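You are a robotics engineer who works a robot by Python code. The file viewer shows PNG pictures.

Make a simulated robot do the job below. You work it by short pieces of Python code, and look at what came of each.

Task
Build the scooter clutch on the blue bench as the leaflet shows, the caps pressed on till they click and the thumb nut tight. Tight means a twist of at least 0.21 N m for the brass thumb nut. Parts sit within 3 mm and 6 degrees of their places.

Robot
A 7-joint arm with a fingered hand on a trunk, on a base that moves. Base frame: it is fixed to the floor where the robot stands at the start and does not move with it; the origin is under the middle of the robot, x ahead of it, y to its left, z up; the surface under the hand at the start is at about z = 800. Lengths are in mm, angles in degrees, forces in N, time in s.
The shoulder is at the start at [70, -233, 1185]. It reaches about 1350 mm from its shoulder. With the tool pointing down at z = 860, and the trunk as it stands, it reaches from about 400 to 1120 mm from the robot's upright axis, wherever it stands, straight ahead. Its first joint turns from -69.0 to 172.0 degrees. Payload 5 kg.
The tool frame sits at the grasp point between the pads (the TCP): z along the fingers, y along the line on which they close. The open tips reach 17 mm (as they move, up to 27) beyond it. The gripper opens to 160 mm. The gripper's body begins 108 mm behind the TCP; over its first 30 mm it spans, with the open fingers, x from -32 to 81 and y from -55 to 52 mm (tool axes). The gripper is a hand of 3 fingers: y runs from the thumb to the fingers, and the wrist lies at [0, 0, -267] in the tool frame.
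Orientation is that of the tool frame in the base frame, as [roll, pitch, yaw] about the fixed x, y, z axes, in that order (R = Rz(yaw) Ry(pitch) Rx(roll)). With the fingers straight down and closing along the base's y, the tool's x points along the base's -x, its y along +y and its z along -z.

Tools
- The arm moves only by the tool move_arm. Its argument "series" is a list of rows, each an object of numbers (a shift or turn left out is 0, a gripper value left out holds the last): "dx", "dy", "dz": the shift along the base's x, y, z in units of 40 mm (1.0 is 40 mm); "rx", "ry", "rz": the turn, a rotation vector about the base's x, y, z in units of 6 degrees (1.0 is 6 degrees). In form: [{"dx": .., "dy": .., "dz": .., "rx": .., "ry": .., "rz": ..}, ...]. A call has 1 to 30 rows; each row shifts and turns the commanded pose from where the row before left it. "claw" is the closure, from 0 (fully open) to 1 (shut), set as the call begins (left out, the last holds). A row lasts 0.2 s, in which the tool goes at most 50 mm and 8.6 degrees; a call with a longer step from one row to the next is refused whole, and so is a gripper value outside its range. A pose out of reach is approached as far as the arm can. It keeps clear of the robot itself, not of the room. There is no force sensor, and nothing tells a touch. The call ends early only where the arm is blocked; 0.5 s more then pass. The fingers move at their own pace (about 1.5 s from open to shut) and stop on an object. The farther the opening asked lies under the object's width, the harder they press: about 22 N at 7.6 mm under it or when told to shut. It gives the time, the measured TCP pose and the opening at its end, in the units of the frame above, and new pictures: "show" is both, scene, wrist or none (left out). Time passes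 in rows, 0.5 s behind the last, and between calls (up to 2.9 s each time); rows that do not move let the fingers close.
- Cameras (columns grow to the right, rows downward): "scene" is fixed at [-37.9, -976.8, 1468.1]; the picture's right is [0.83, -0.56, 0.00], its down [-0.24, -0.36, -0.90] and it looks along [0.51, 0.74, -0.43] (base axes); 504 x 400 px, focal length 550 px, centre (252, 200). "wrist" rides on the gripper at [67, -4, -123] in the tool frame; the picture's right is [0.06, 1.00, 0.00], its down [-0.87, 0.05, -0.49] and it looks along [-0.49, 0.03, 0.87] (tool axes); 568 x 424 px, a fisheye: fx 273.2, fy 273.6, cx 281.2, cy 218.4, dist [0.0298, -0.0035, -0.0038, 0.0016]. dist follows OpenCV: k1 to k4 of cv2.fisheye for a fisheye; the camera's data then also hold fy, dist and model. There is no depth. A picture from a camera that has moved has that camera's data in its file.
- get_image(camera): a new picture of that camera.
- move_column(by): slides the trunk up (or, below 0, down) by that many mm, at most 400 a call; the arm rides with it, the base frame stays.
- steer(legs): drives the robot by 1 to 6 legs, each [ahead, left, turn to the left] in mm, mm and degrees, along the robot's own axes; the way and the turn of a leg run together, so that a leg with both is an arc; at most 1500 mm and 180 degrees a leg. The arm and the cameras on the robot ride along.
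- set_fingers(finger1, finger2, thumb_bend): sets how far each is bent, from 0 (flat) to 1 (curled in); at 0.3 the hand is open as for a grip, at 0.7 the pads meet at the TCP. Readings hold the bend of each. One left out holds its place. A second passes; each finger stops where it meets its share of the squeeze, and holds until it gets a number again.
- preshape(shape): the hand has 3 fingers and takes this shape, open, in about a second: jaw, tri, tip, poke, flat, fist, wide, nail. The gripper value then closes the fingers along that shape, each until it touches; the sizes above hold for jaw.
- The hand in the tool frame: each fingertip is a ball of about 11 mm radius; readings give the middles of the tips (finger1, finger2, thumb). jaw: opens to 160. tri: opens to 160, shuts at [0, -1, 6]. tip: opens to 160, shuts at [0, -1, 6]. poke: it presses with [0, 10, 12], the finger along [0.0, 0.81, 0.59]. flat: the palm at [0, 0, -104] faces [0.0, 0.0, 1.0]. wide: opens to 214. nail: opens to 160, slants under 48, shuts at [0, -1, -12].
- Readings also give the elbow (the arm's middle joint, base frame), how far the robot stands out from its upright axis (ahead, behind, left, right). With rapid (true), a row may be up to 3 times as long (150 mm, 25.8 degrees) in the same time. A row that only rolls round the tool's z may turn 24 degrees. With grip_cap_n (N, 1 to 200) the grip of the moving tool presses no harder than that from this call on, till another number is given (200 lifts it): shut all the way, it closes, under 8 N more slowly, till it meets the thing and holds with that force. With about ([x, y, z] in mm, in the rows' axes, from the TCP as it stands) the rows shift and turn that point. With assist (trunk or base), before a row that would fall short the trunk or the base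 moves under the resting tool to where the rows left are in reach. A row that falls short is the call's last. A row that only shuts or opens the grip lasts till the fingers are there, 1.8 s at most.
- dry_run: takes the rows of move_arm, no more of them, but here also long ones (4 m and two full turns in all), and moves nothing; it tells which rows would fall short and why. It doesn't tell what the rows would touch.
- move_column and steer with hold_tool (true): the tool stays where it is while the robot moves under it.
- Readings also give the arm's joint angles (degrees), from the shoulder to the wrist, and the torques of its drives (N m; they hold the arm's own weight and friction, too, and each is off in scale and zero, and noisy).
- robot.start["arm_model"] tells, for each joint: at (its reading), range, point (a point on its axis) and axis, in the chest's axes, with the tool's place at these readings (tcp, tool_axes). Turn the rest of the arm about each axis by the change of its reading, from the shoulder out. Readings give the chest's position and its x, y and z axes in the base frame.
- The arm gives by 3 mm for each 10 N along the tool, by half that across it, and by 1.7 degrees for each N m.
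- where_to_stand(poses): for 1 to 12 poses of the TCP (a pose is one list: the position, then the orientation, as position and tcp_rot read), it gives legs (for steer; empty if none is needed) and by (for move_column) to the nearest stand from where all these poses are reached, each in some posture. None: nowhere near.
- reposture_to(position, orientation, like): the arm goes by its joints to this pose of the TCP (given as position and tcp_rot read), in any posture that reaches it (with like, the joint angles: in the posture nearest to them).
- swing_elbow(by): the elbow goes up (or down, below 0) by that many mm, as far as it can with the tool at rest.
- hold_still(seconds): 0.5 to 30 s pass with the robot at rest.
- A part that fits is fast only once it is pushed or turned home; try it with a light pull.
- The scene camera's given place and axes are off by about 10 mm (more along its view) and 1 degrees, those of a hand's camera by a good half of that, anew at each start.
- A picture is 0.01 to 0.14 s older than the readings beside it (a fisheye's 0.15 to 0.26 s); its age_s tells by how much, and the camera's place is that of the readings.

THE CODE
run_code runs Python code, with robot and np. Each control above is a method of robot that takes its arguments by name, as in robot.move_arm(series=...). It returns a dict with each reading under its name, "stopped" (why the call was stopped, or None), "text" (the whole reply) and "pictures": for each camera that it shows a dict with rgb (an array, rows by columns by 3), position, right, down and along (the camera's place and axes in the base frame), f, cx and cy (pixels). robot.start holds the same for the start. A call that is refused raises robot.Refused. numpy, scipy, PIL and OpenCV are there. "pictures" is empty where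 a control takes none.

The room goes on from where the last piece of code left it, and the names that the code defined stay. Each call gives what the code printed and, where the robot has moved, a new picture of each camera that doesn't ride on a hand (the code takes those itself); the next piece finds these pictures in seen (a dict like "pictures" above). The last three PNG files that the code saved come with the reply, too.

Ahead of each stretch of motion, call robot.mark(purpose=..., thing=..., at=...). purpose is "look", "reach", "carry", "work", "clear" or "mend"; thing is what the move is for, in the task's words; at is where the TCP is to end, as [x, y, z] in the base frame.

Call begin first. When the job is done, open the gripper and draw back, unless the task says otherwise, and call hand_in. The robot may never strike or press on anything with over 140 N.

Request:
begin()

```text
The code runs in /workdir/runs/start0.
clock: 0.0
position: [682.4, 126.4, 1076.5]
tcp_rot: [179.9, 0.0, -180.0]
finger_gap: 160.0
shape: jaw
bend: [0.3, 0.3, 0.3]
fingertips: [[15.7, 90.1, 7.2], [-15.1, 89.5, 6.7], [-0.2, -91.7, 5.2]]
joint angles: [119.1, 9.5, -97.4, 97.7, -83.7, 27.9, 87.9]
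joint torques: [61.67, 0.16, 16.11, -12.8, -0.11, -0.83, 0.19]
elbow: [565.5, -287.6, 1453.8]
trunk travel left (down, up): [-575.0, 365.0]
robot x, y, heading: [-3.8, -1.4, -0.1]
stands out: [735.0, 280.0, 280.0, 360.0]
chest position: [5.2, -1.4, 1184.2]
chest axes: [[1.0, 0.0, -0.0047], [0.0, 1.0, 0.0016], [0.0047, -0.0016, 1.0]]
at 0 s; pictures: scene
```

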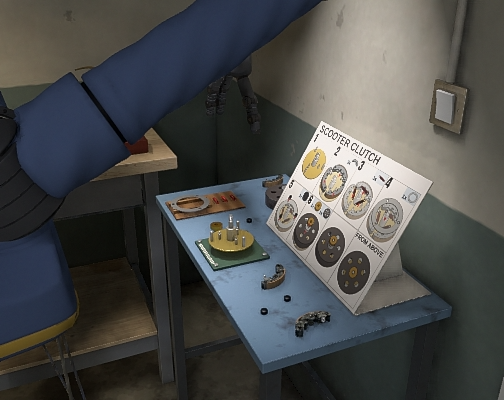

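```python
from PIL import Image
import cv2
print({k:(v if k not in('pictures',) else None) for k,v in robot.start.items()})
def save(p,name,scale=2,crop=None):
    im=Image.fromarray(p['rgb'])
    if crop: im=im.crop(crop)
    im=im.resize((int(im.width*scale),int(im.height*scale)),Image.LANCZOS); im.save(name)
s=robot.get_image(camera='scene'); w=robot.get_image(camera='wrist')
print(s['text']); print(w['text'])
ps=s['pictures']['scene']; pw=w['pictures']['wrist']
print({k:v for k,v in ps.items() if k!='rgb'});print({k:v for k,v in pw.items() if k!='rgb'})
save(ps,'s.png',4,(150,110,460,380)); save(pw,'w.png',2)
```

```text
{'stopped': None, 'text': 'clock: 0.0\nposition: [682.4, 126.4, 1076.5]\ntcp_rot: [179.9, 0.0, -180.0]\nfinger_gap: 160.0\nshape: jaw\nbend: [0.3, 0.3, 0.3]\nfingertips: [[15.7, 90.1, 7.2], [-15.1, 89.5, 6.7], [-0.2, -91.7, 5.2]]\njoint angles: [119.1, 9.5, -97.4, 97.7, -83.7, 27.9, 87.9]\njoint torques: [61.67, 0.16, 16.11, -12.8, -0.11, -0.83, 0.19]\nelbow: [565.5, -287.6, 1453.8]\ntrunk travel left (down, up): [-575.0, 365.0]\nrobot x, y, heading: [-3.8, -1.4, -0.1]\nstands out: [735.0, 280.0, 280.0, 360.0]\nchest position: [5.2, -1.4, 1184.2]\nchest axes: [[1.0, 0.0, -0.0047], [0.0, 1.0, 0.0016], [0.0047, -0.0016, 1.0]]', 'clock': 0.0, 'position': [682.4, 126.4, 1076.5], 'tcp_rot': [179.9, 0.0, -180.0], 'finger_gap': 160.0, 'shape': 'jaw', 'bend': [0.3, 0.3, 0.3], 'fingertips': [[15.7, 90.1, 7.2], [-15.1, 89.5, 6.7], [-0.2, -91.7, 5.2]], 'joint angles': [119.1, 9.5, -97.4, 97.7, -83.7, 27.9, 87.9], 'joint torques': [61.67, 0.16, 16.11, -12.8, -0.11, -0.83, 0.19], 'elbow': [565.5, -287.6, 1453.8], 'trunk travel left (down, up)': [-575.0, 365.0], 'robot x, y, heading': [-3.8, -1.4, -0.1], 'stands out': [735.0, 280.0, 280.0, 360.0], 'chest position':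 [5.2, -1.4, 1184.2], 'chest axes': [[1.0, 0.0, -0.0047], [0.0, 1.0, 0.0016], [0.0047, -0.0016, 1.0]], 'pictures': None, 'arm_model': {'at': [119.1, 9.47, -97.38, 97.73, -83.71, 27.88, 87.93], 'range': [[-66.0, 170.0], [-23.0, 147.0], [-147.0, 147.0], [2.0, 144.0], [-84.0, 84.0], [-115.0, 115.0], [-172.0, 172.0]], 'point': [[64.5, -143.3, 1.1], [64.5, -231.3, 1.2], [209.3, -258.9, 82.8], [554.9, -286.4, 271.8], [625.3, 132.9, 248.0], [670.0, 131.2, 165.1], [670.5, 131.1, 110.1]], 'axis': [[0.0, -1.0, 0.0016], [0.4905, -0.0014, -0.8714], [0.8596, -0.1638, 0.4841], [-0.468, 0.1282, 0.8744], [0.8794, -0.0308, 0.4752], [0.036, 0.9994, -0.0019], [0.0084, -0.0022, -1.0]], 'slides': [False, False, False, False, False, False, False], 'tcp': [672.3, 130.6, -101.6], 'tool_axes': [[-1.0, -0.0001, -0.0084], [-0.0001, 1.0, -0.0022], [0.0084, -0.0022, -1.0]]}}
taken
taken
{'position': array([ -37.9, -976.8, 1468.1]), 'right': array([ 0.8255, -0.5644,  0.    ]), 'down': array([-0.2443, -0.3573, -0.9014]), 'along': array([ 0.5088,  0.7441, -0.4329]), 'f': 549.5, 'cx': 252.0, 'cy': 200.0, 'age_s': 0.115}
{'position': array([ 616.9,  122.1, 1198.3]), 'right': array([-6.240e-02,  9.981e-01,  4.000e-04]), 'down': array([0.8694, 0.0542, 0.4911]), 'along': array([ 0.4902,  0.0309, -0.871 ]), 'f': 273.2, 'cx': 281.2, 'cy': 218.4, 'fy': 273.6, 'dist': array([ 0.0298, -0.0035, -0.0038,  0.0016]), 'model': 'fisheye', 'age_s': 0.201}
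at 0 s; pictures: s.png, w.png
```

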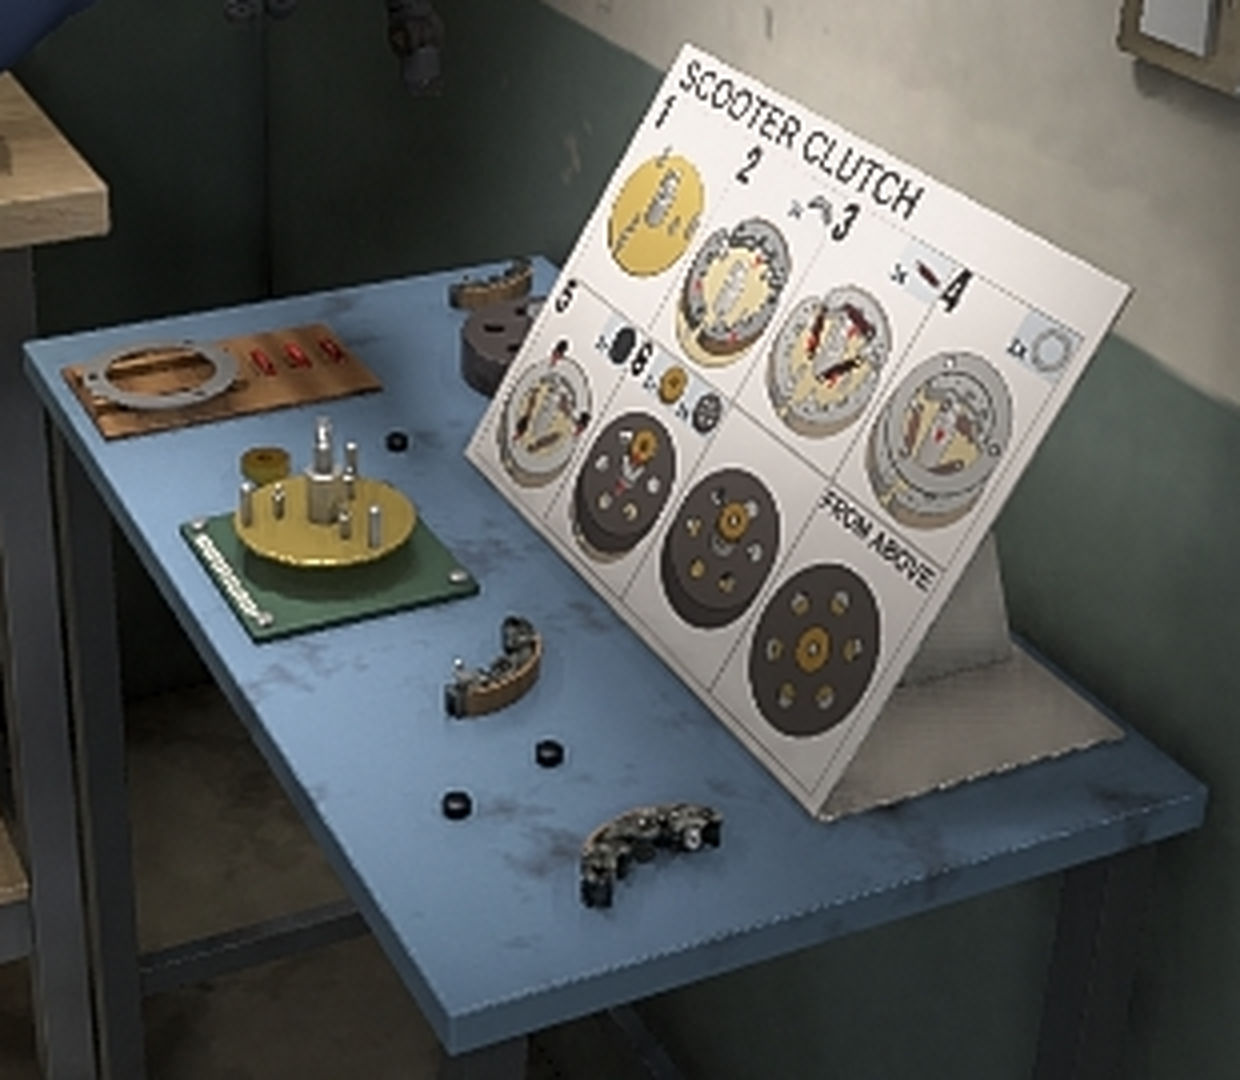

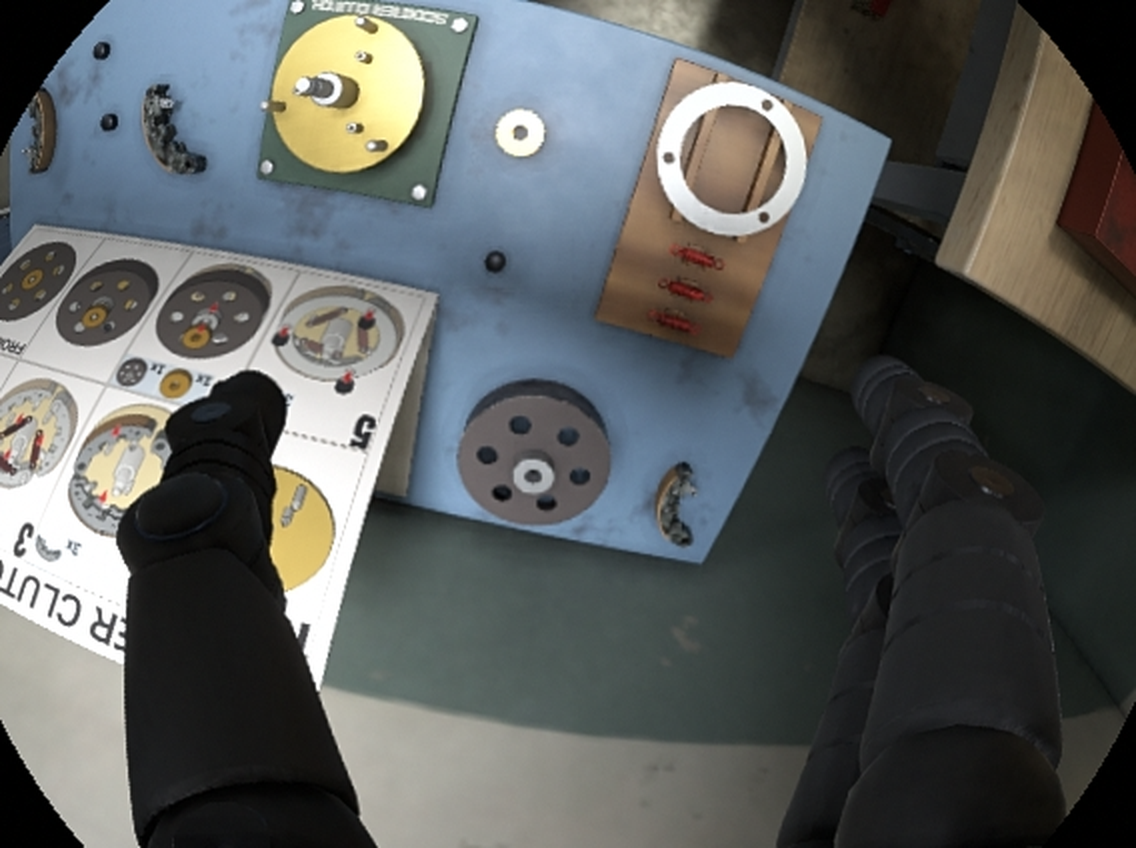

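```python
from scipy.spatial.transform import Rotation as Rot
from scipy.optimize import least_squares
from PIL import ImageDraw
def proj(p,X):
    X=np.asarray(X,float); sh=X.shape[:-1]; d=X.reshape(-1,3)-p['position']
    x=d@p['right']; y=d@p['down']; z=d@p['along']
    if p.get('model')=='fisheye':
        r=np.hypot(x,y)+1e-9; th=np.arctan2(r,z); k=p['dist']
        td=th*(1+k[0]*th**2+k[1]*th**4+k[2]*th**6+k[3]*th**8)
        u=p['cx']+p['f']*td*x/r; v=p['cy']+p['fy']*td*y/r
    else:
        u=p['cx']+p['f']*x/z; v=p['cy']+p['f']*y/z
    return np.stack([u,v],-1).reshape(sh+(2,))
def ray(p,uv):
    u,v=uv
    if p.get('model')=='fisheye':
        a=(u-p['cx'])/p['f']; b=(v-p['cy'])/p['fy']; td=np.hypot(a,b)+1e-12; th=td; k=p['dist']
        for i in range(20): th=td/(1+k[0]*th**2+k[1]*th**4+k[2]*th**6+k[3]*th**8)
        d=np.sin(th)*(a/td*p['right']+b/td*p['down'])+np.cos(th)*p['along']
    else:
        d=(u-p['cx'])/p['f']*p['right']+(v-p['cy'])/p['f']*p['down']+p['along']
    return d/np.linalg.norm(d)
def onz(p,uv,z):
    d=ray(p,uv); return p['position']+d*(z-p['position'][2])/d[2]
def tri(*obs):
    A=np.zeros((3,3)); b=np.zeros(3)
    for p,uv in obs:
        d=ray(p,uv); M=np.eye(3)-np.outer(d,d); A+=M; b+=M@p['position']
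    X=np.linalg.solve(A,b)
    return X.round(1),[ (proj(p,X)-uv).round(1) for p,uv in obs]
def avg(cam,n=8):
    ps=[robot.get_image(camera=cam)['pictures'][cam] for i in range(n)]
    p=dict(ps[-1]); p['rgb']=np.mean([q['rgb'] for q in ps],0).round().astype(np.uint8); return p
def plane(p,O,ex,ey,w,h,s):
    U,V=np.meshgrid(np.arange(int(w*s))/s,np.arange(int(h*s))/s)
    X=np.array(O)+U[...,None]*np.array(ex)+V[...,None]*np.array(ey)
    uv=proj(p,X).astype(np.float32)
    return cv2.remap(p['rgb'],uv[...,0],uv[...,1],cv2.INTER_CUBIC)
S0=avg('scene',12); W0=avg('wrist',12)
print(np.abs(S0['rgb'].astype(int)-ps['rgb']).mean())
def sc(u,v): return (150+u/4-.375,110+v/4-.375)
def wc(u,v): return (u/2-.25,v/2-.25)
for n,a,b in [('tableFL',(24,343),(891,140)),('tableBL',(545,256),(704,562)),('cap1',(397,440),(495,261)),('cap2',(548,750),(108,122)),('cap3',(456,802),(101,50)),('nut',(266,460),(520,133)),('shaft',(322,421),(302,86)),('leafBL',(465,457),(438,293)),('leafBR',(820,820),(35,226)),('leafTL',(686,43),(319,688)),('boardc',(384,388),(731,356)),('boardc',(108,437),(677,59))]:
    print(n,tri((S0,sc(*a)),(W0,wc(*b))))
src=np.float32([sc(686,43),sc(1133,290),sc(820,820),sc(465,457)])
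H=cv2.getPerspectiveTransform(np.float32([[0,0],[1400,0],[1400,1000],[0,1000]]),src)
Image.fromarray(cv2.warpPerspective(S0['rgb'],H,(1400,1000),flags=cv2.WARP_INVERSE_MAP|cv2.INTER_LANCZOS4)).save('leaf.png')
```

```text
0.5940310846560847
tableFL (array([558.6, 388.3, 777.7]), [array([2. , 0.8]), array([ 2.8, -2.1])])
tableBL (array([968.7, 289.9, 792.8]), [array([ 2.6, -1.9]), array([ 1.7, -4.7])])
cap1 (array([688. ,  81.9, 797.2]), [array([ 3.8, -1. ]), array([ 3.4, -6. ])])
cap2 (array([ 553. , -254.8,  804.6]), [array([ 4.6, -1.5]), array([ 2.5, -5.3])])
cap3 (array([ 487.5, -264.2,  804.1]), [array([ 4.3, -1. ]), array([ 2.2, -4.7])])
nut (array([595.5,  96.4, 801.3]), [array([ 3.6, -0.1]), array([ 3.5, -5.4])])
shaft (array([566.2, -21.6, 889.2]), [array([ 4.3, -0.6]), array([ 4.2, -7.8])])
leafBL (array([713. ,  39.3, 797.1]), [array([ 4. , -1.4]), array([ 3.3, -6.5])])
leafBR (array([ 629.6, -372.9,  804.6]), [array([ 4.7, -2.7]), array([ 2.3, -5.1])])
leafTL (array([ 848.7,   15.3, 1053.8]), [array([-0.1,  0.3]), array([-0.2,  0.6])])
boardc (array([796.2, 292.5, 714.8]), [array([-2.6,  0.4]), array([-2.5,  3.5])])
boardc (array([532.9, 201.4, 789. ]), [array([2.5, 0.6]), array([ 3. , -3.4])])
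at 0 s; pictures: leaf.png
```

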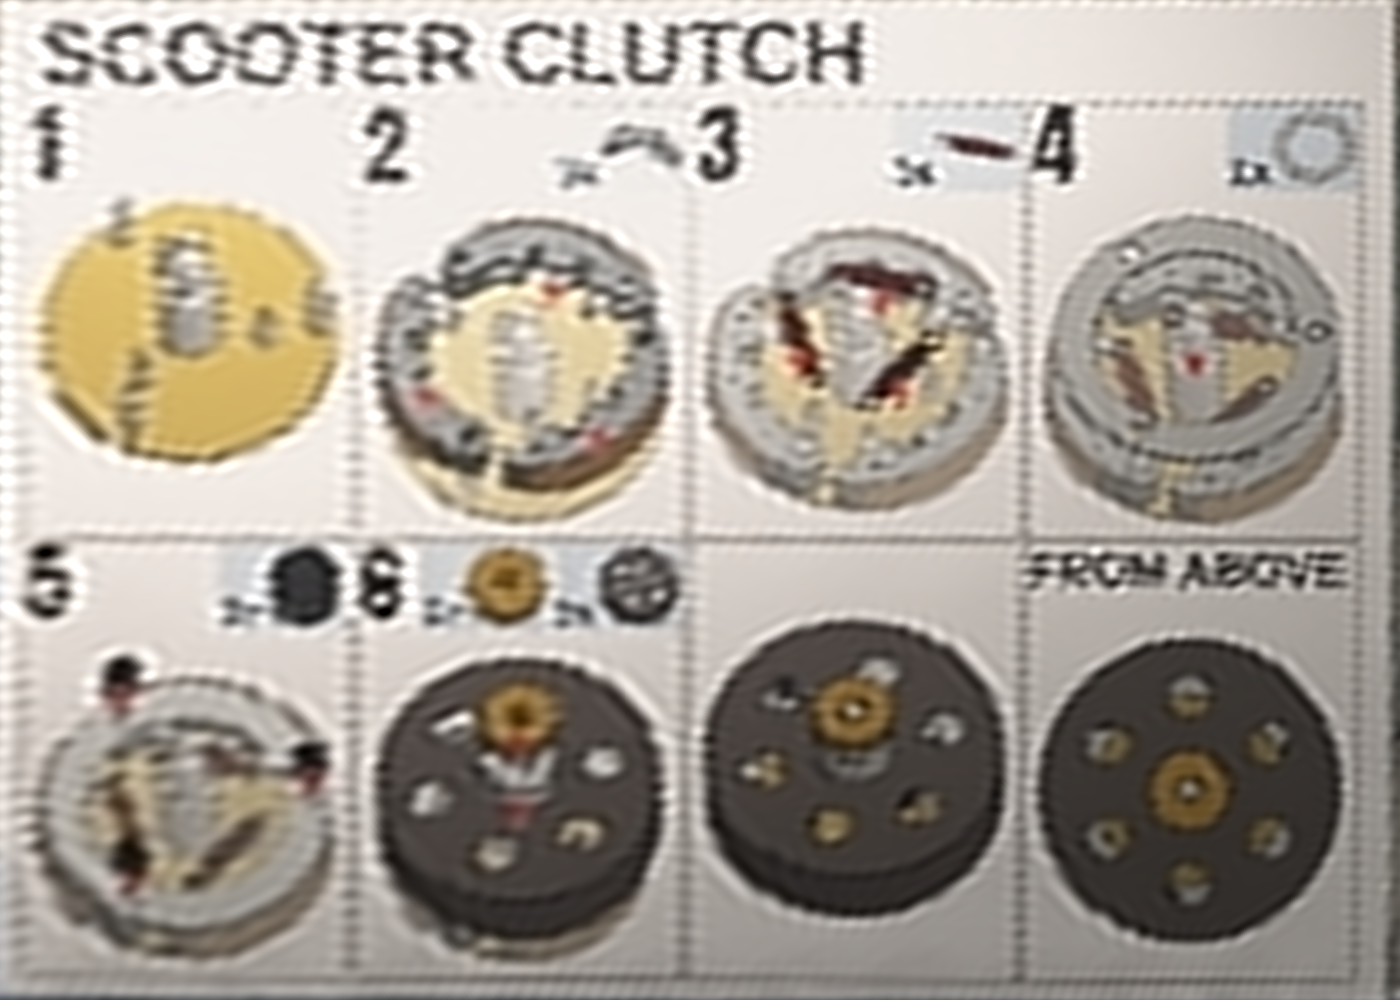

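```python
def ortho(p,x0,x1,y0,y1,z,s,grid=20,name=None,pts=None):
    # picture: up = +x, left = +y
    a=plane(p,[x1,y1,z],[0,-1,0],[-1,0,0],y1-y0,x1-x0,s)
    im=Image.fromarray(a); d=ImageDraw.Draw(im)
    if grid:
        for y in np.arange(np.ceil(y0/grid)*grid,y1,grid):
            u=(y1-y)*s; d.line([u,0,u,8],fill=(255,255,0)); d.text((u+2,8),str(int(y)),fill=(255,255,0))
            for x in np.arange(np.ceil(x0/grid)*grid,x1,grid):
                v=(x1-x)*s; d.line([u-2,v,u+2,v],fill=(0,255,255)); d.line([u,v-2,u,v+2],fill=(0,255,255))
        for x in np.arange(np.ceil(x0/grid)*grid,x1,grid):
            v=(x1-x)*s; d.text((2,v-5),str(int(x)),fill=(255,255,0))
    if pts is not None:
        for q in pts:
            u=(y1-q[1])*s; v=(x1-q[0])*s; d.ellipse([u-3,v-3,u+3,v+3],outline=(255,0,255))
    if name: im.save(name)
    return im
ortho(W0,440,1020,-420,420,800,1.7,50,'o1.png')
save(W0,'w1.png',5,(0,0,290,200))
save(W0,'w2.png',5,(210,20,430,290))
```

```text
at 0 s; pictures: o1.png, w1.png, w2.png
```

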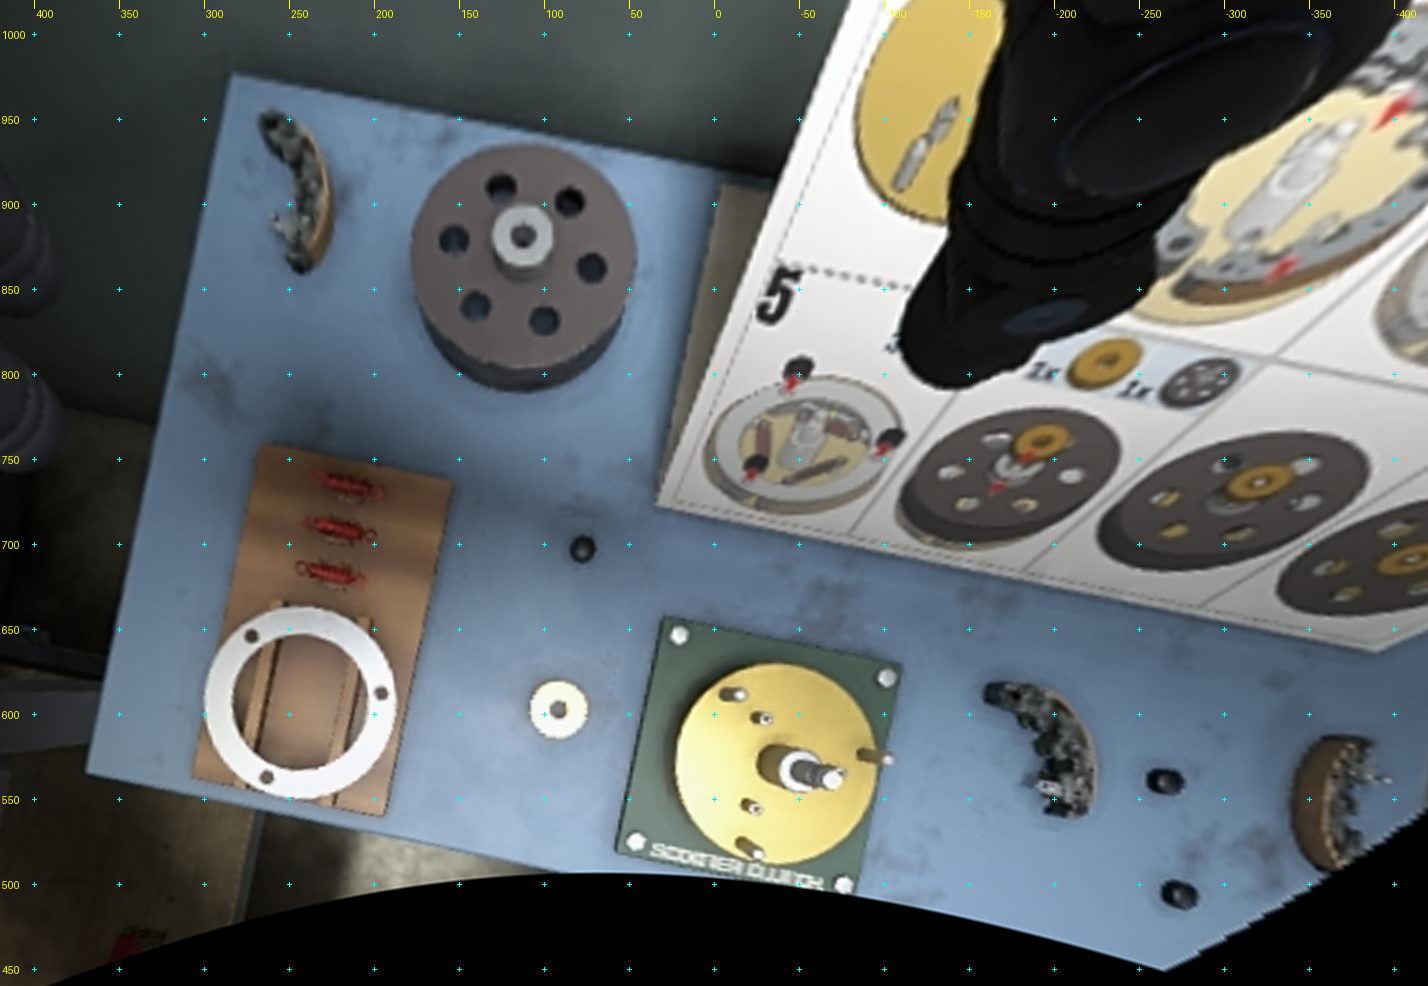

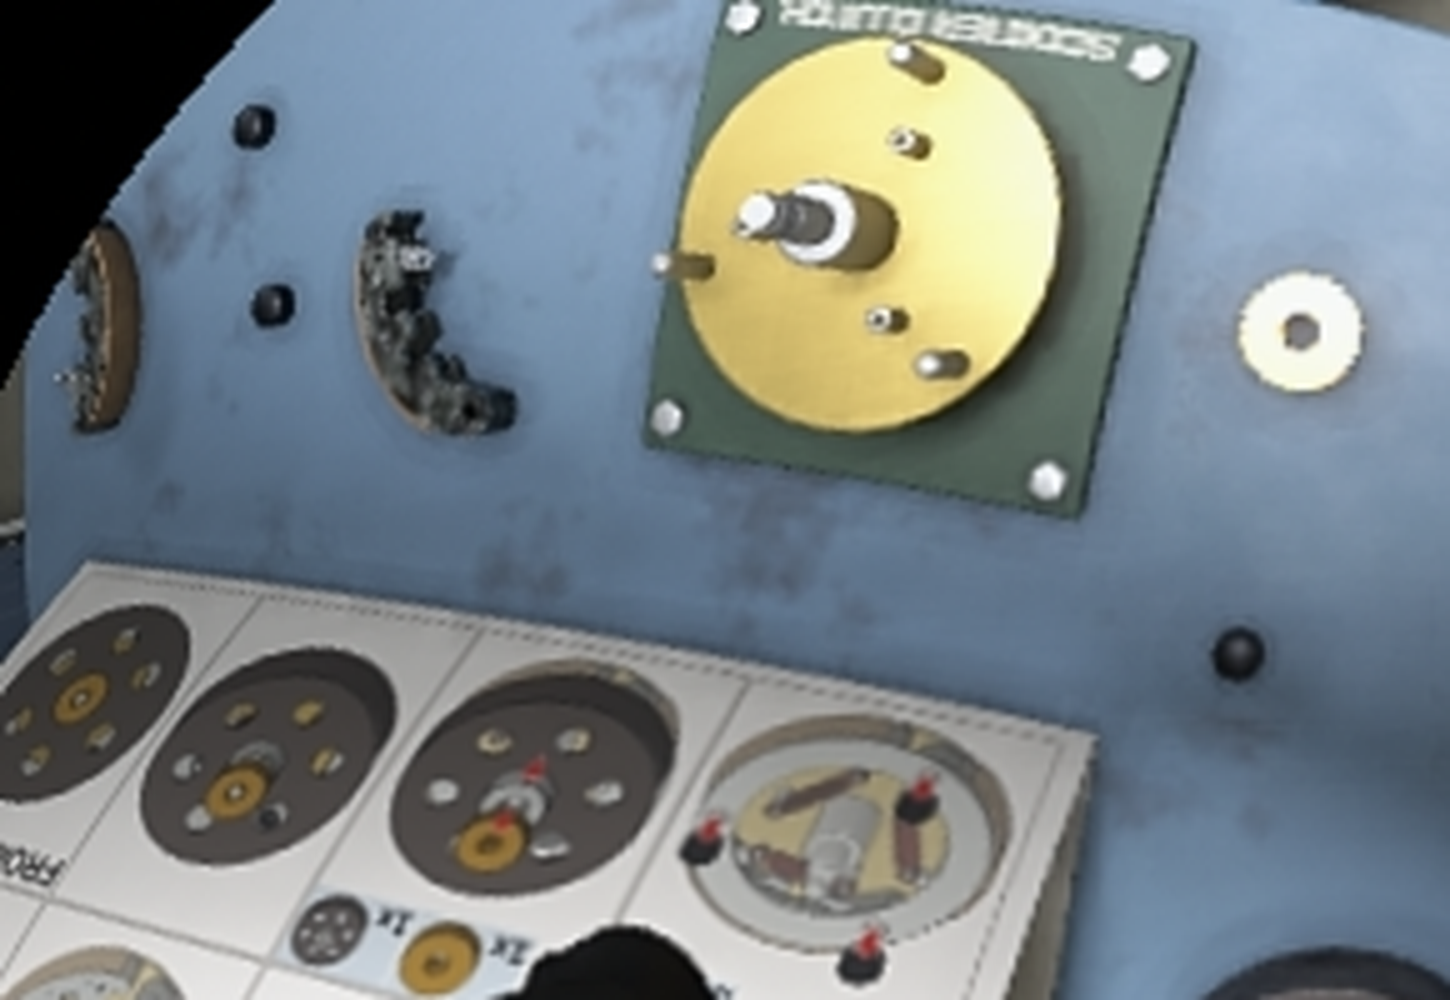

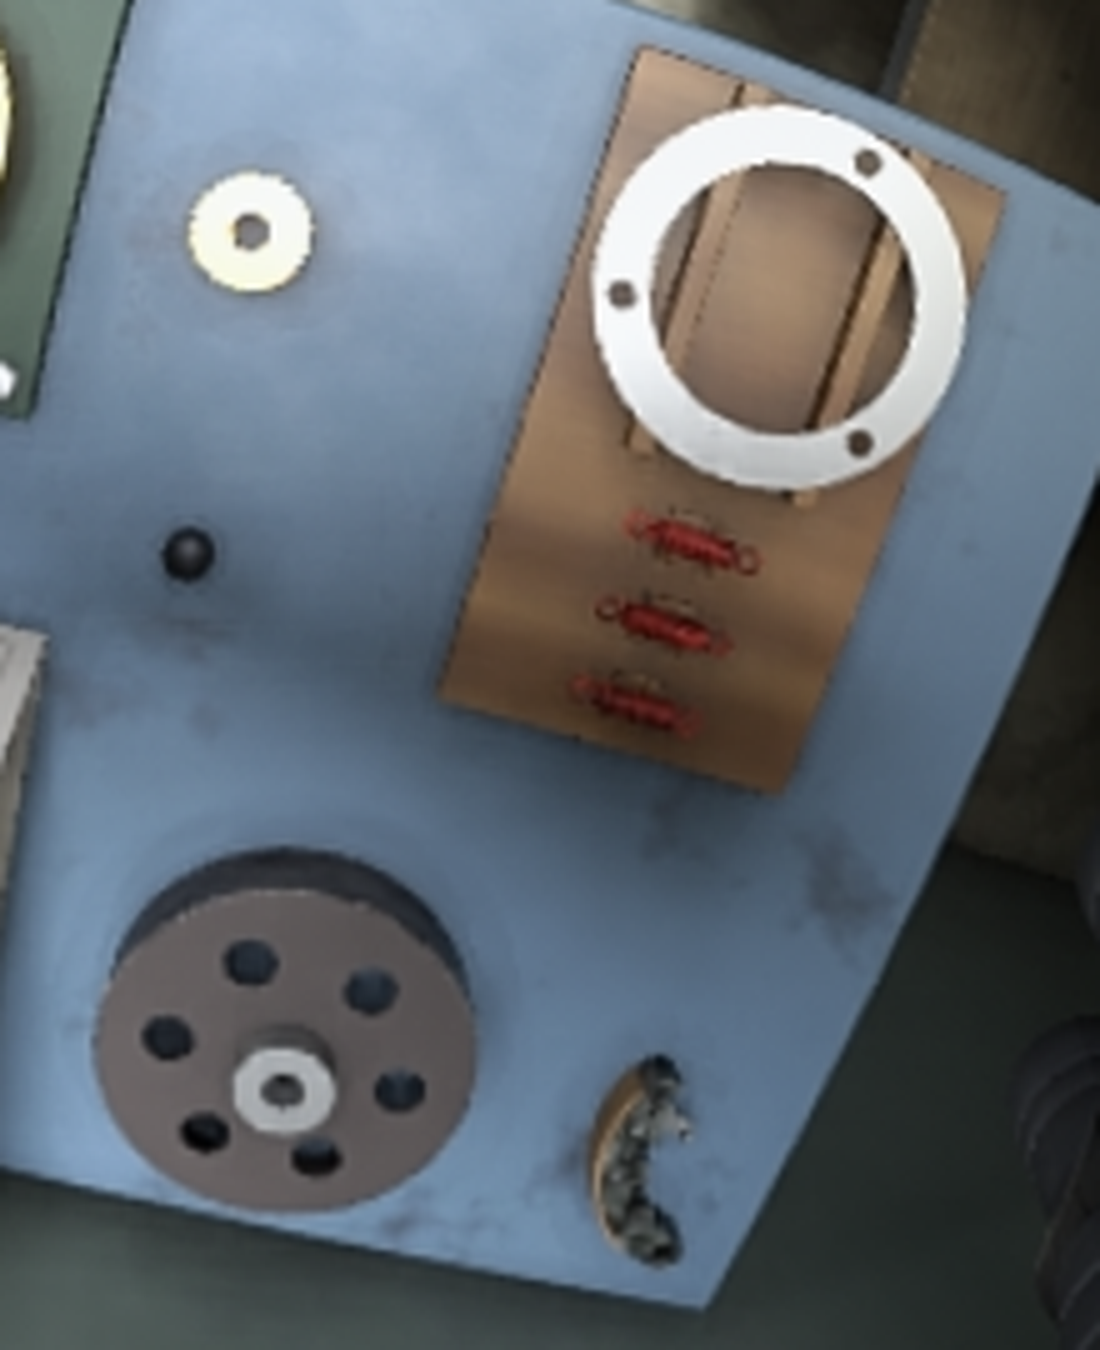

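```python
import pickle
def Rof(r): return Rot.from_euler('xyz',r,degrees=True).as_matrix()
R0=np.diag([-1.,1,-1])
def Rz(a): return Rot.from_euler('z',a,degrees=True).as_matrix()
def Rv(v): return Rot.from_rotvec(np.radians(v)).as_matrix()
def ori(psi,tx=0,ty=0):
    # yaw psi (ccw from above), then tilts about the tool's own x and y
    return Rz(psi)@R0@Rv([tx,ty,0])
class St: pass
st=St(); st.p=np.array(robot.start['position']); st.R=Rof(robot.start['tcp_rot']); st.last=robot.start
def rows_to(p0,Ra,wps,v=35,w=7.5):
    rows=[]
    for p1,Rb in wps:
        p1=np.array(p1,float); d=p1-p0; rv=np.degrees(Rot.from_matrix(Rb@Ra.T).as_rotvec())
        n=int(max(1,np.ceil(np.linalg.norm(d)/v),np.ceil(np.linalg.norm(rv)/w)))
        for i in range(n):
            rows.append(dict(zip(['dx','dy','dz','rx','ry','rz'],[float(x) for x in list(d/n/40)+list(rv/n/6)])))
        p0,Ra=p1,Rb
    return rows
def rep(r):
    st.last=r
    p=np.array(r['position']); R=Rof(r['tcp_rot'])
    print('t',r['clock'],'pos',p,'err',(p-st.p).round(1),'roterr',np.degrees(Rot.from_matrix(R@st.R.T).as_rotvec()).round(2),'gap',r['finger_gap'],'stop',r['stopped'])
    print('   j',r['joint angles'],'tq',r['joint torques'],'tips',r['fingertips'])
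def go(wps,v=35,w=7.5,pad=0,**kw):
    if isinstance(wps,tuple): wps=[wps]
    rows=rows_to(st.p,st.R,wps,v,w)+[{'dx':0.0}]*pad
    for i in range(0,len(rows),30):
        r=robot.move_arm(series=rows[i:i+30],**kw)
        if r['stopped']:
            print(r['text']); break
    st.p=np.array(wps[-1][0],float); st.R=wps[-1][1]
    rep(r); return r
def dry(wps,v=35,w=7.5):
    if isinstance(wps,tuple): wps=[wps]
    print(robot.dry_run(series=rows_to(st.p,st.R,wps,v,w))['text'])
V={}
def snap(name,n=6):
    p=avg('wrist',n); p['tcp']=np.array(st.last['position']); p['R']=Rof(st.last['tcp_rot']); p['cp']=st.p.copy(); p['cR']=st.R.copy()
    p['tips']=np.array(st.last['fingertips']); p['j']=st.last['joint angles']; p['tq']=st.last['joint torques']
    V[name]=p
    print(name,'cam in tool',(p['R'].T@(p['position']-p['tcp'])).round(2),(p['R'].T@p['along']).round(4),(p['R'].T@p['right']).round(4))
    return p
snap('v0')
dry([((640,0,975),ori(0)),((600,-120,930),ori(0)),((580,-205,860),ori(0))])
robot.mark(purpose='reach',thing='first clutch shoe',at=[640,0,975])
go(((640,0,975),ori(0)))
p=snap('v1'); save(p,'w.png',2.5)
```

```text
v0 cam in tool [  65.5    -4.09 -121.81] [-0.4902  0.0294  0.8711] [0.0624 0.9981 0.0013]
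every row is in reach
fingertips at the last pose, as now bent (base frame): [[564.0, -113.0, 854.0], [594.0, -113.0, 854.0], [579.0, -295.0, 856.0]]
t 2.2 pos [639.7   3.1 976.2] err [-0.3  3.1  1.2] roterr [0.1 0.  0. ] gap 160.1 stop None
   j [121.5, 20.8, -110.3, 116.2, -69.4, 22.5, 94.2] tq [56.87, -4.27, 15.09, -11.52, -0.3, -0.86, 0.3] tips [[15.3, 89.2, 5.9], [-15.3, 89.9, 5.6], [-0.2, -91.7, 5.2]]
v1 cam in tool [  66.7    -4.89 -120.71] [-0.4886  0.0311  0.872 ] [6.450e-02 9.979e-01 5.000e-04]
at 2 s; pictures: scene, w.png
```

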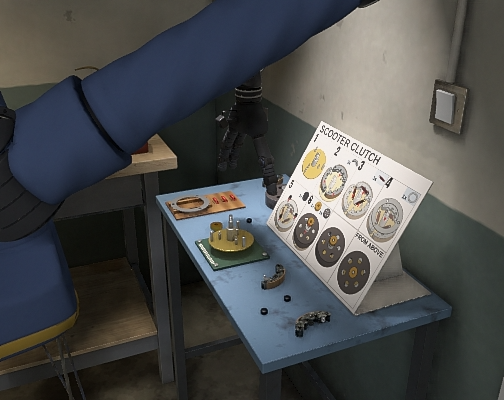

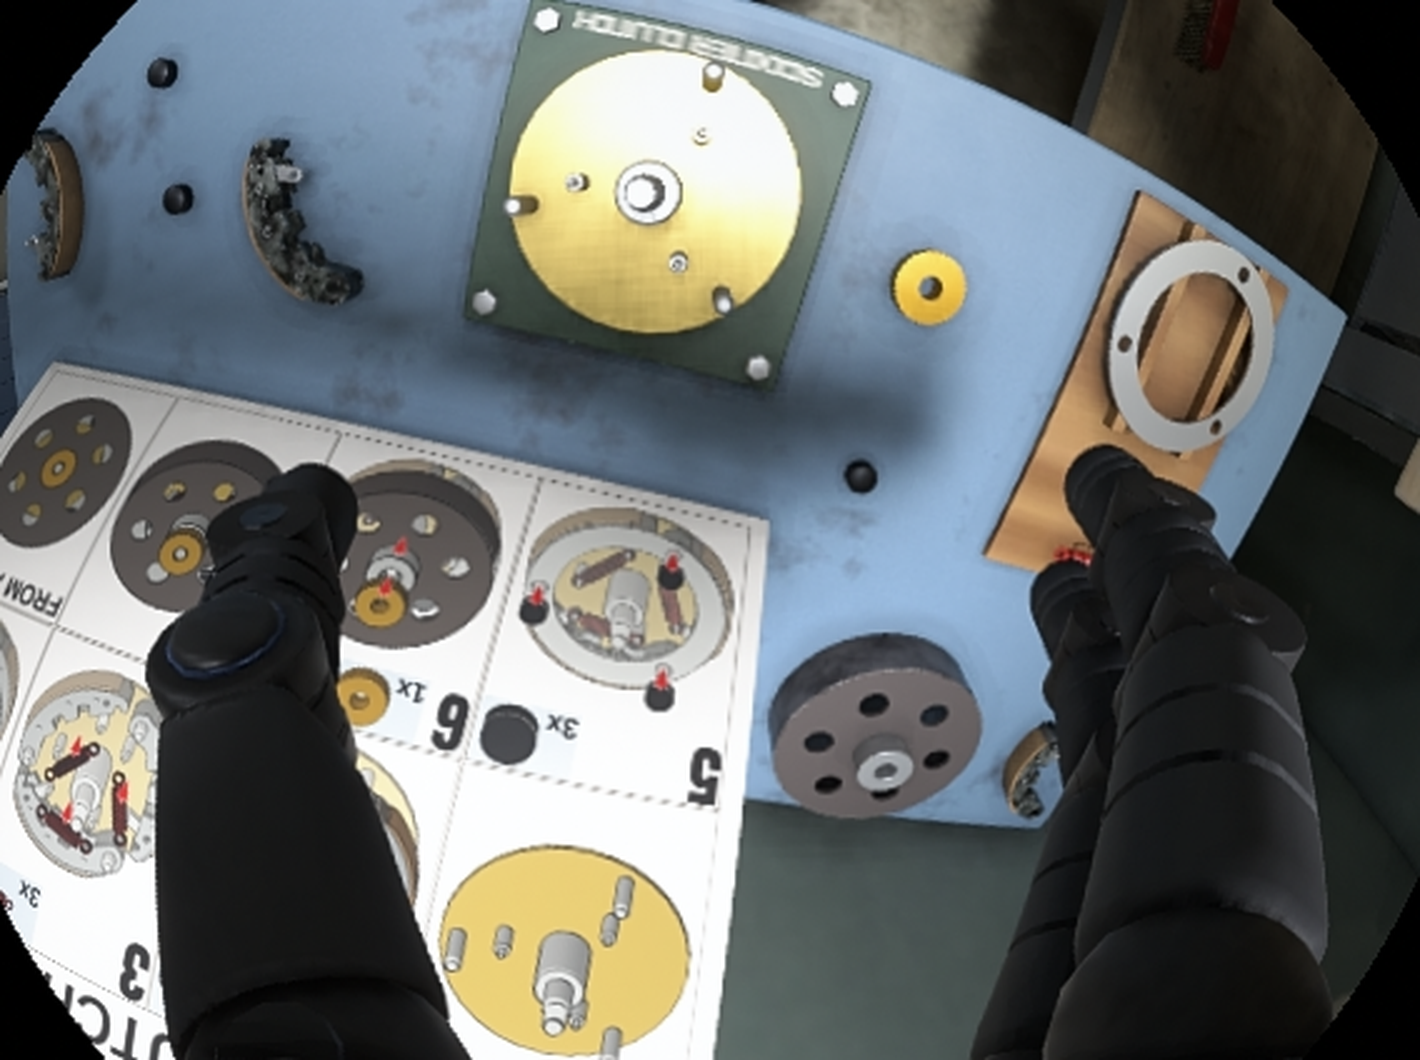

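```python
for i in range(3):
    r=robot.get_image(camera='wrist'); q=r['pictures']['wrist']; print(q['position'],q['along'],q['right'],q['age_s'], [k for k in r])
r=robot.hold_still(seconds=0.5); rep(r)
q=robot.get_image(camera='wrist')['pictures']['wrist']; print(q['position'],q['along'],q['right'],q['age_s'])
print(np.abs(q['rgb'].astype(int)-V['v1']['rgb']).mean())
save(V['v1'],'w.png',6,(80,0,350,170))
```

```text
[ 573.    -2.  1096.9] [ 0.4886  0.0326 -0.8719] [-0.0645  0.9979  0.0012] 0.208 ['stopped', 'text', 'taken', 'pictures']
[ 573.    -2.  1096.9] [ 0.4886  0.0326 -0.8719] [-0.0645  0.9979  0.0012] 0.208 ['stopped', 'text', 'taken', 'pictures']
[ 573.    -2.  1096.9] [ 0.4886  0.0326 -0.8719] [-0.0645  0.9979  0.0012] 0.208 ['stopped', 'text', 'taken', 'pictures']
t 2.7 pos [639.8   3.1 976.2] err [-0.2  3.1  1.2] roterr [0.1 0.  0. ] gap 160.1 stop None
   j [121.5, 20.9, -110.4, 116.2, -69.4, 22.5, 94.2] tq [57.72, -6.21, 13.61, -10.83, -0.06, -0.96, 0.24] tips [[15.3, 89.2, 5.9], [-15.3, 89.9, 5.6], [-0.2, -91.7, 5.2]]
[ 573.1   -2.  1096.9] [ 0.4884  0.0326 -0.872 ] [-0.0645  0.9979  0.0012] 0.22
2.5825928448046773
at 3 s; pictures: scene, w.png
```

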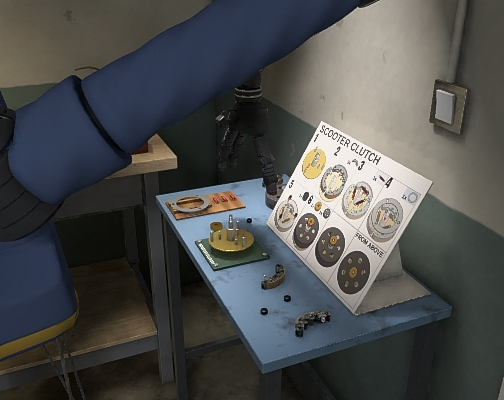

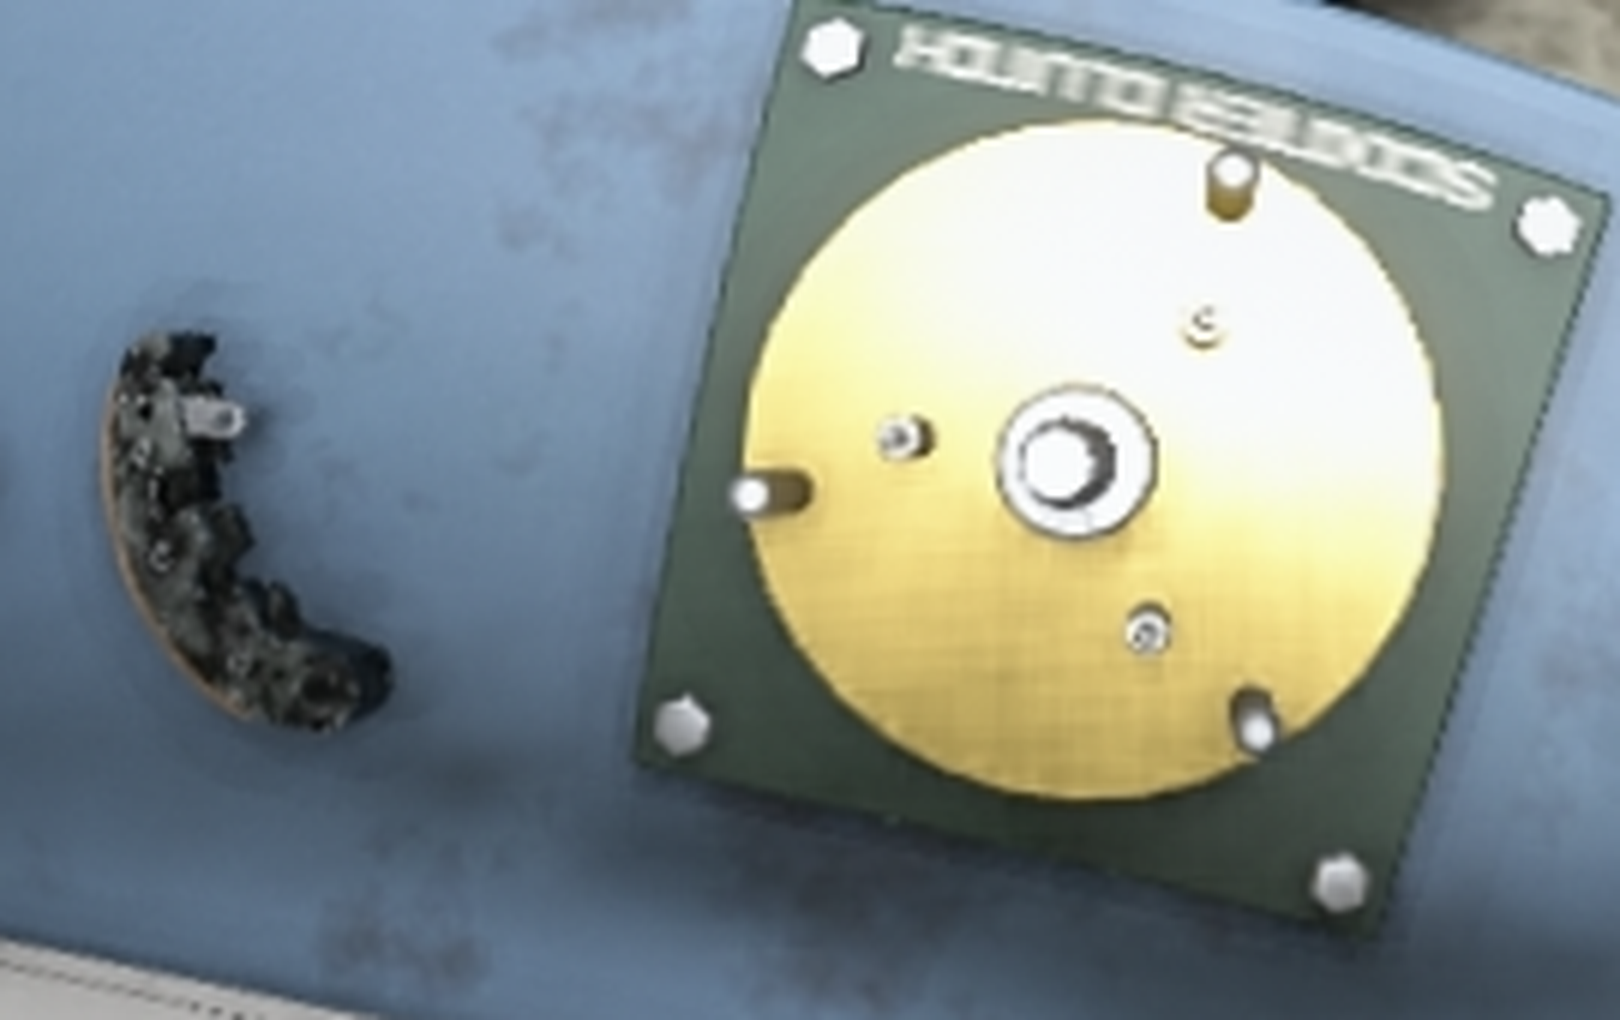

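```python
old=V['v1']; p=snap('v1')
g=lambda a: cv2.cvtColor(a['rgb'],cv2.COLOR_RGB2GRAY).astype(np.float32)
print(cv2.phaseCorrelate(g(old)[0:170,80:400],g(p)[0:170,80:400]), g(old).mean(),g(p).mean())
robot.mark(purpose='reach',thing='first clutch shoe',at=[610,-110,925])
go(((610,-110,925),ori(-10)),pad=1)
p=snap('v2'); save(p,'w.png',2.5)
```

```text
v1 cam in tool [  66.7    -4.89 -120.71] [-0.4884  0.0311  0.8721] [6.450e-02 9.979e-01 5.000e-04]
((-0.2806138452872631, 0.33852031070554744), 0.9817793193128374) 109.028694 106.952644
t 4.7 pos [ 610.9 -109.9  924.8] err [ 0.9  0.1 -0.2] roterr [ 0.3  -0.05  0.2 ] gap 160.1 stop None
   j [120.1, 32.3, -114.5, 125.2, -69.4, 16.1, 100.4] tq [54.89, -10.46, 14.11, -7.89, -0.1, -0.77, 0.23] tips [[15.3, 89.2, 5.9], [-15.3, 89.9, 5.6], [-0.2, -91.7, 5.2]]
v2 cam in tool [  66.01   -3.76 -122.82] [-0.4908  0.0288  0.8708] [0.0621 0.9981 0.0021]
at 5 s; pictures: scene, w.png
```

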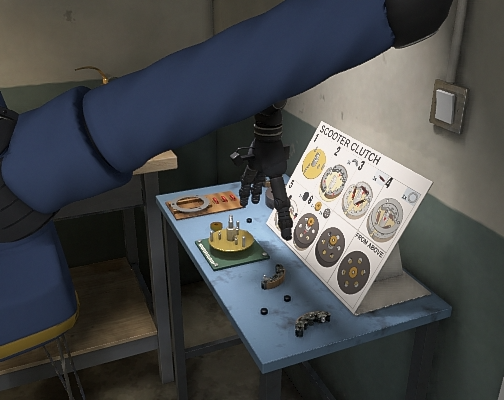

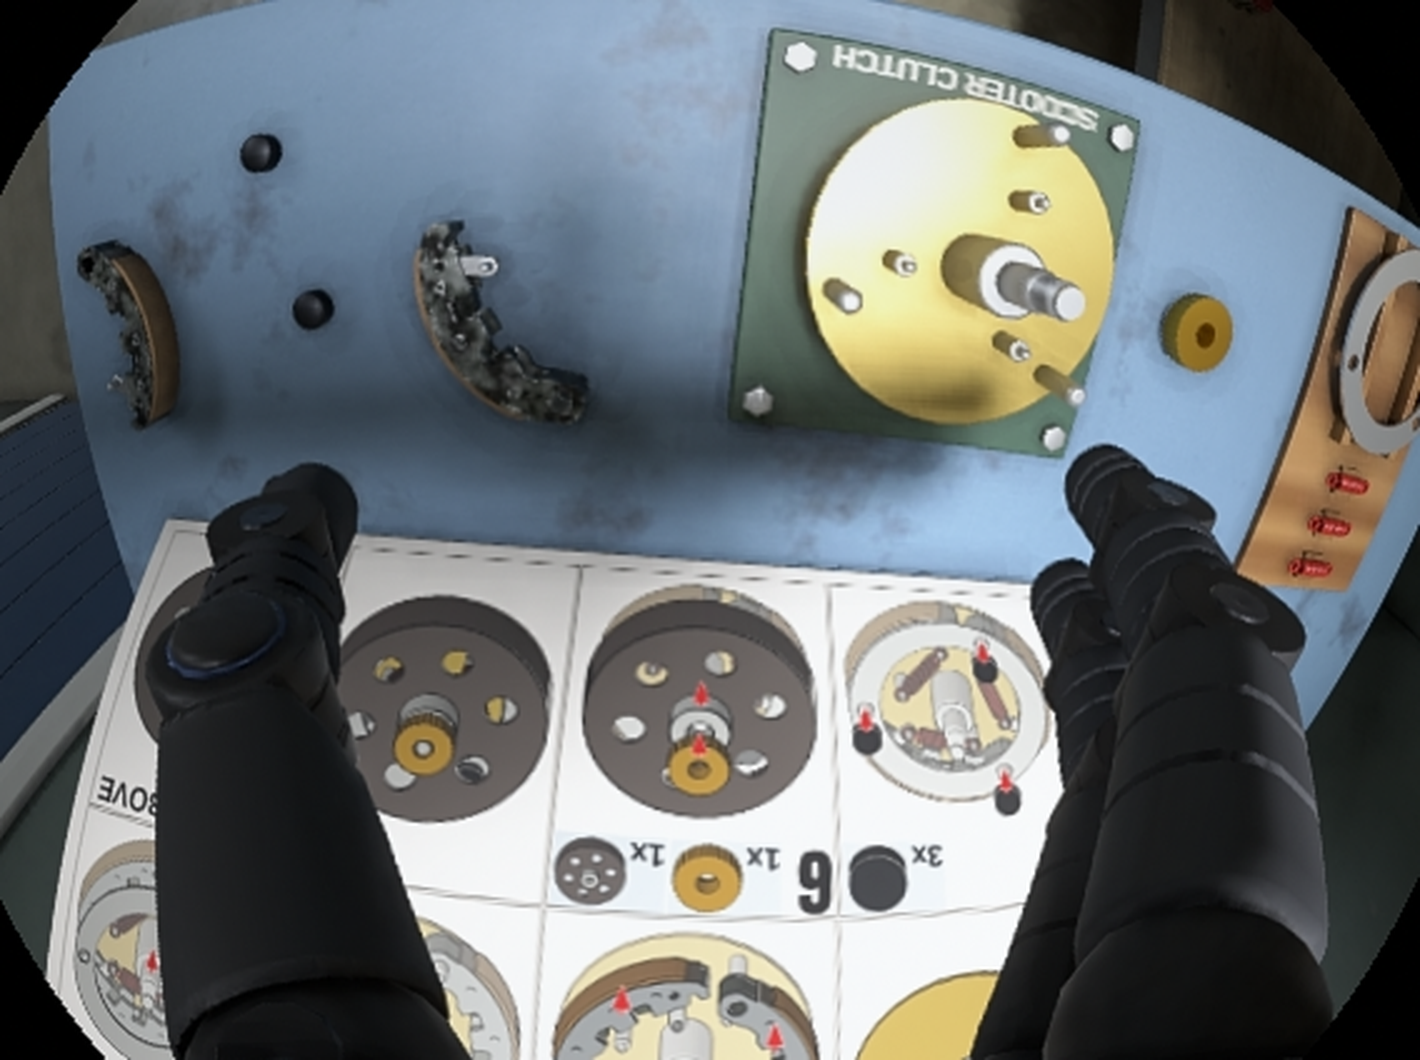

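```python
BL=np.array([713,39,800.]); BR=np.array([629.6,-373,800.]); TL=np.array([848.7,15.3,1053.8])
ex=(BR-BL)/np.linalg.norm(BR-BL); ey=(BL-TL)/np.linalg.norm(BL-TL)
a=plane(V['v1'],TL,ex,ey,420,290,3.5); Image.fromarray(a).save('l1.png')
save(V['v2'],'w1.png',8,(280,0,470,190))
save(V['v2'],'w2.png',10,(140,70,260,185))
```

```text
at 5 s; pictures: l1.png, w1.png, w2.png
```

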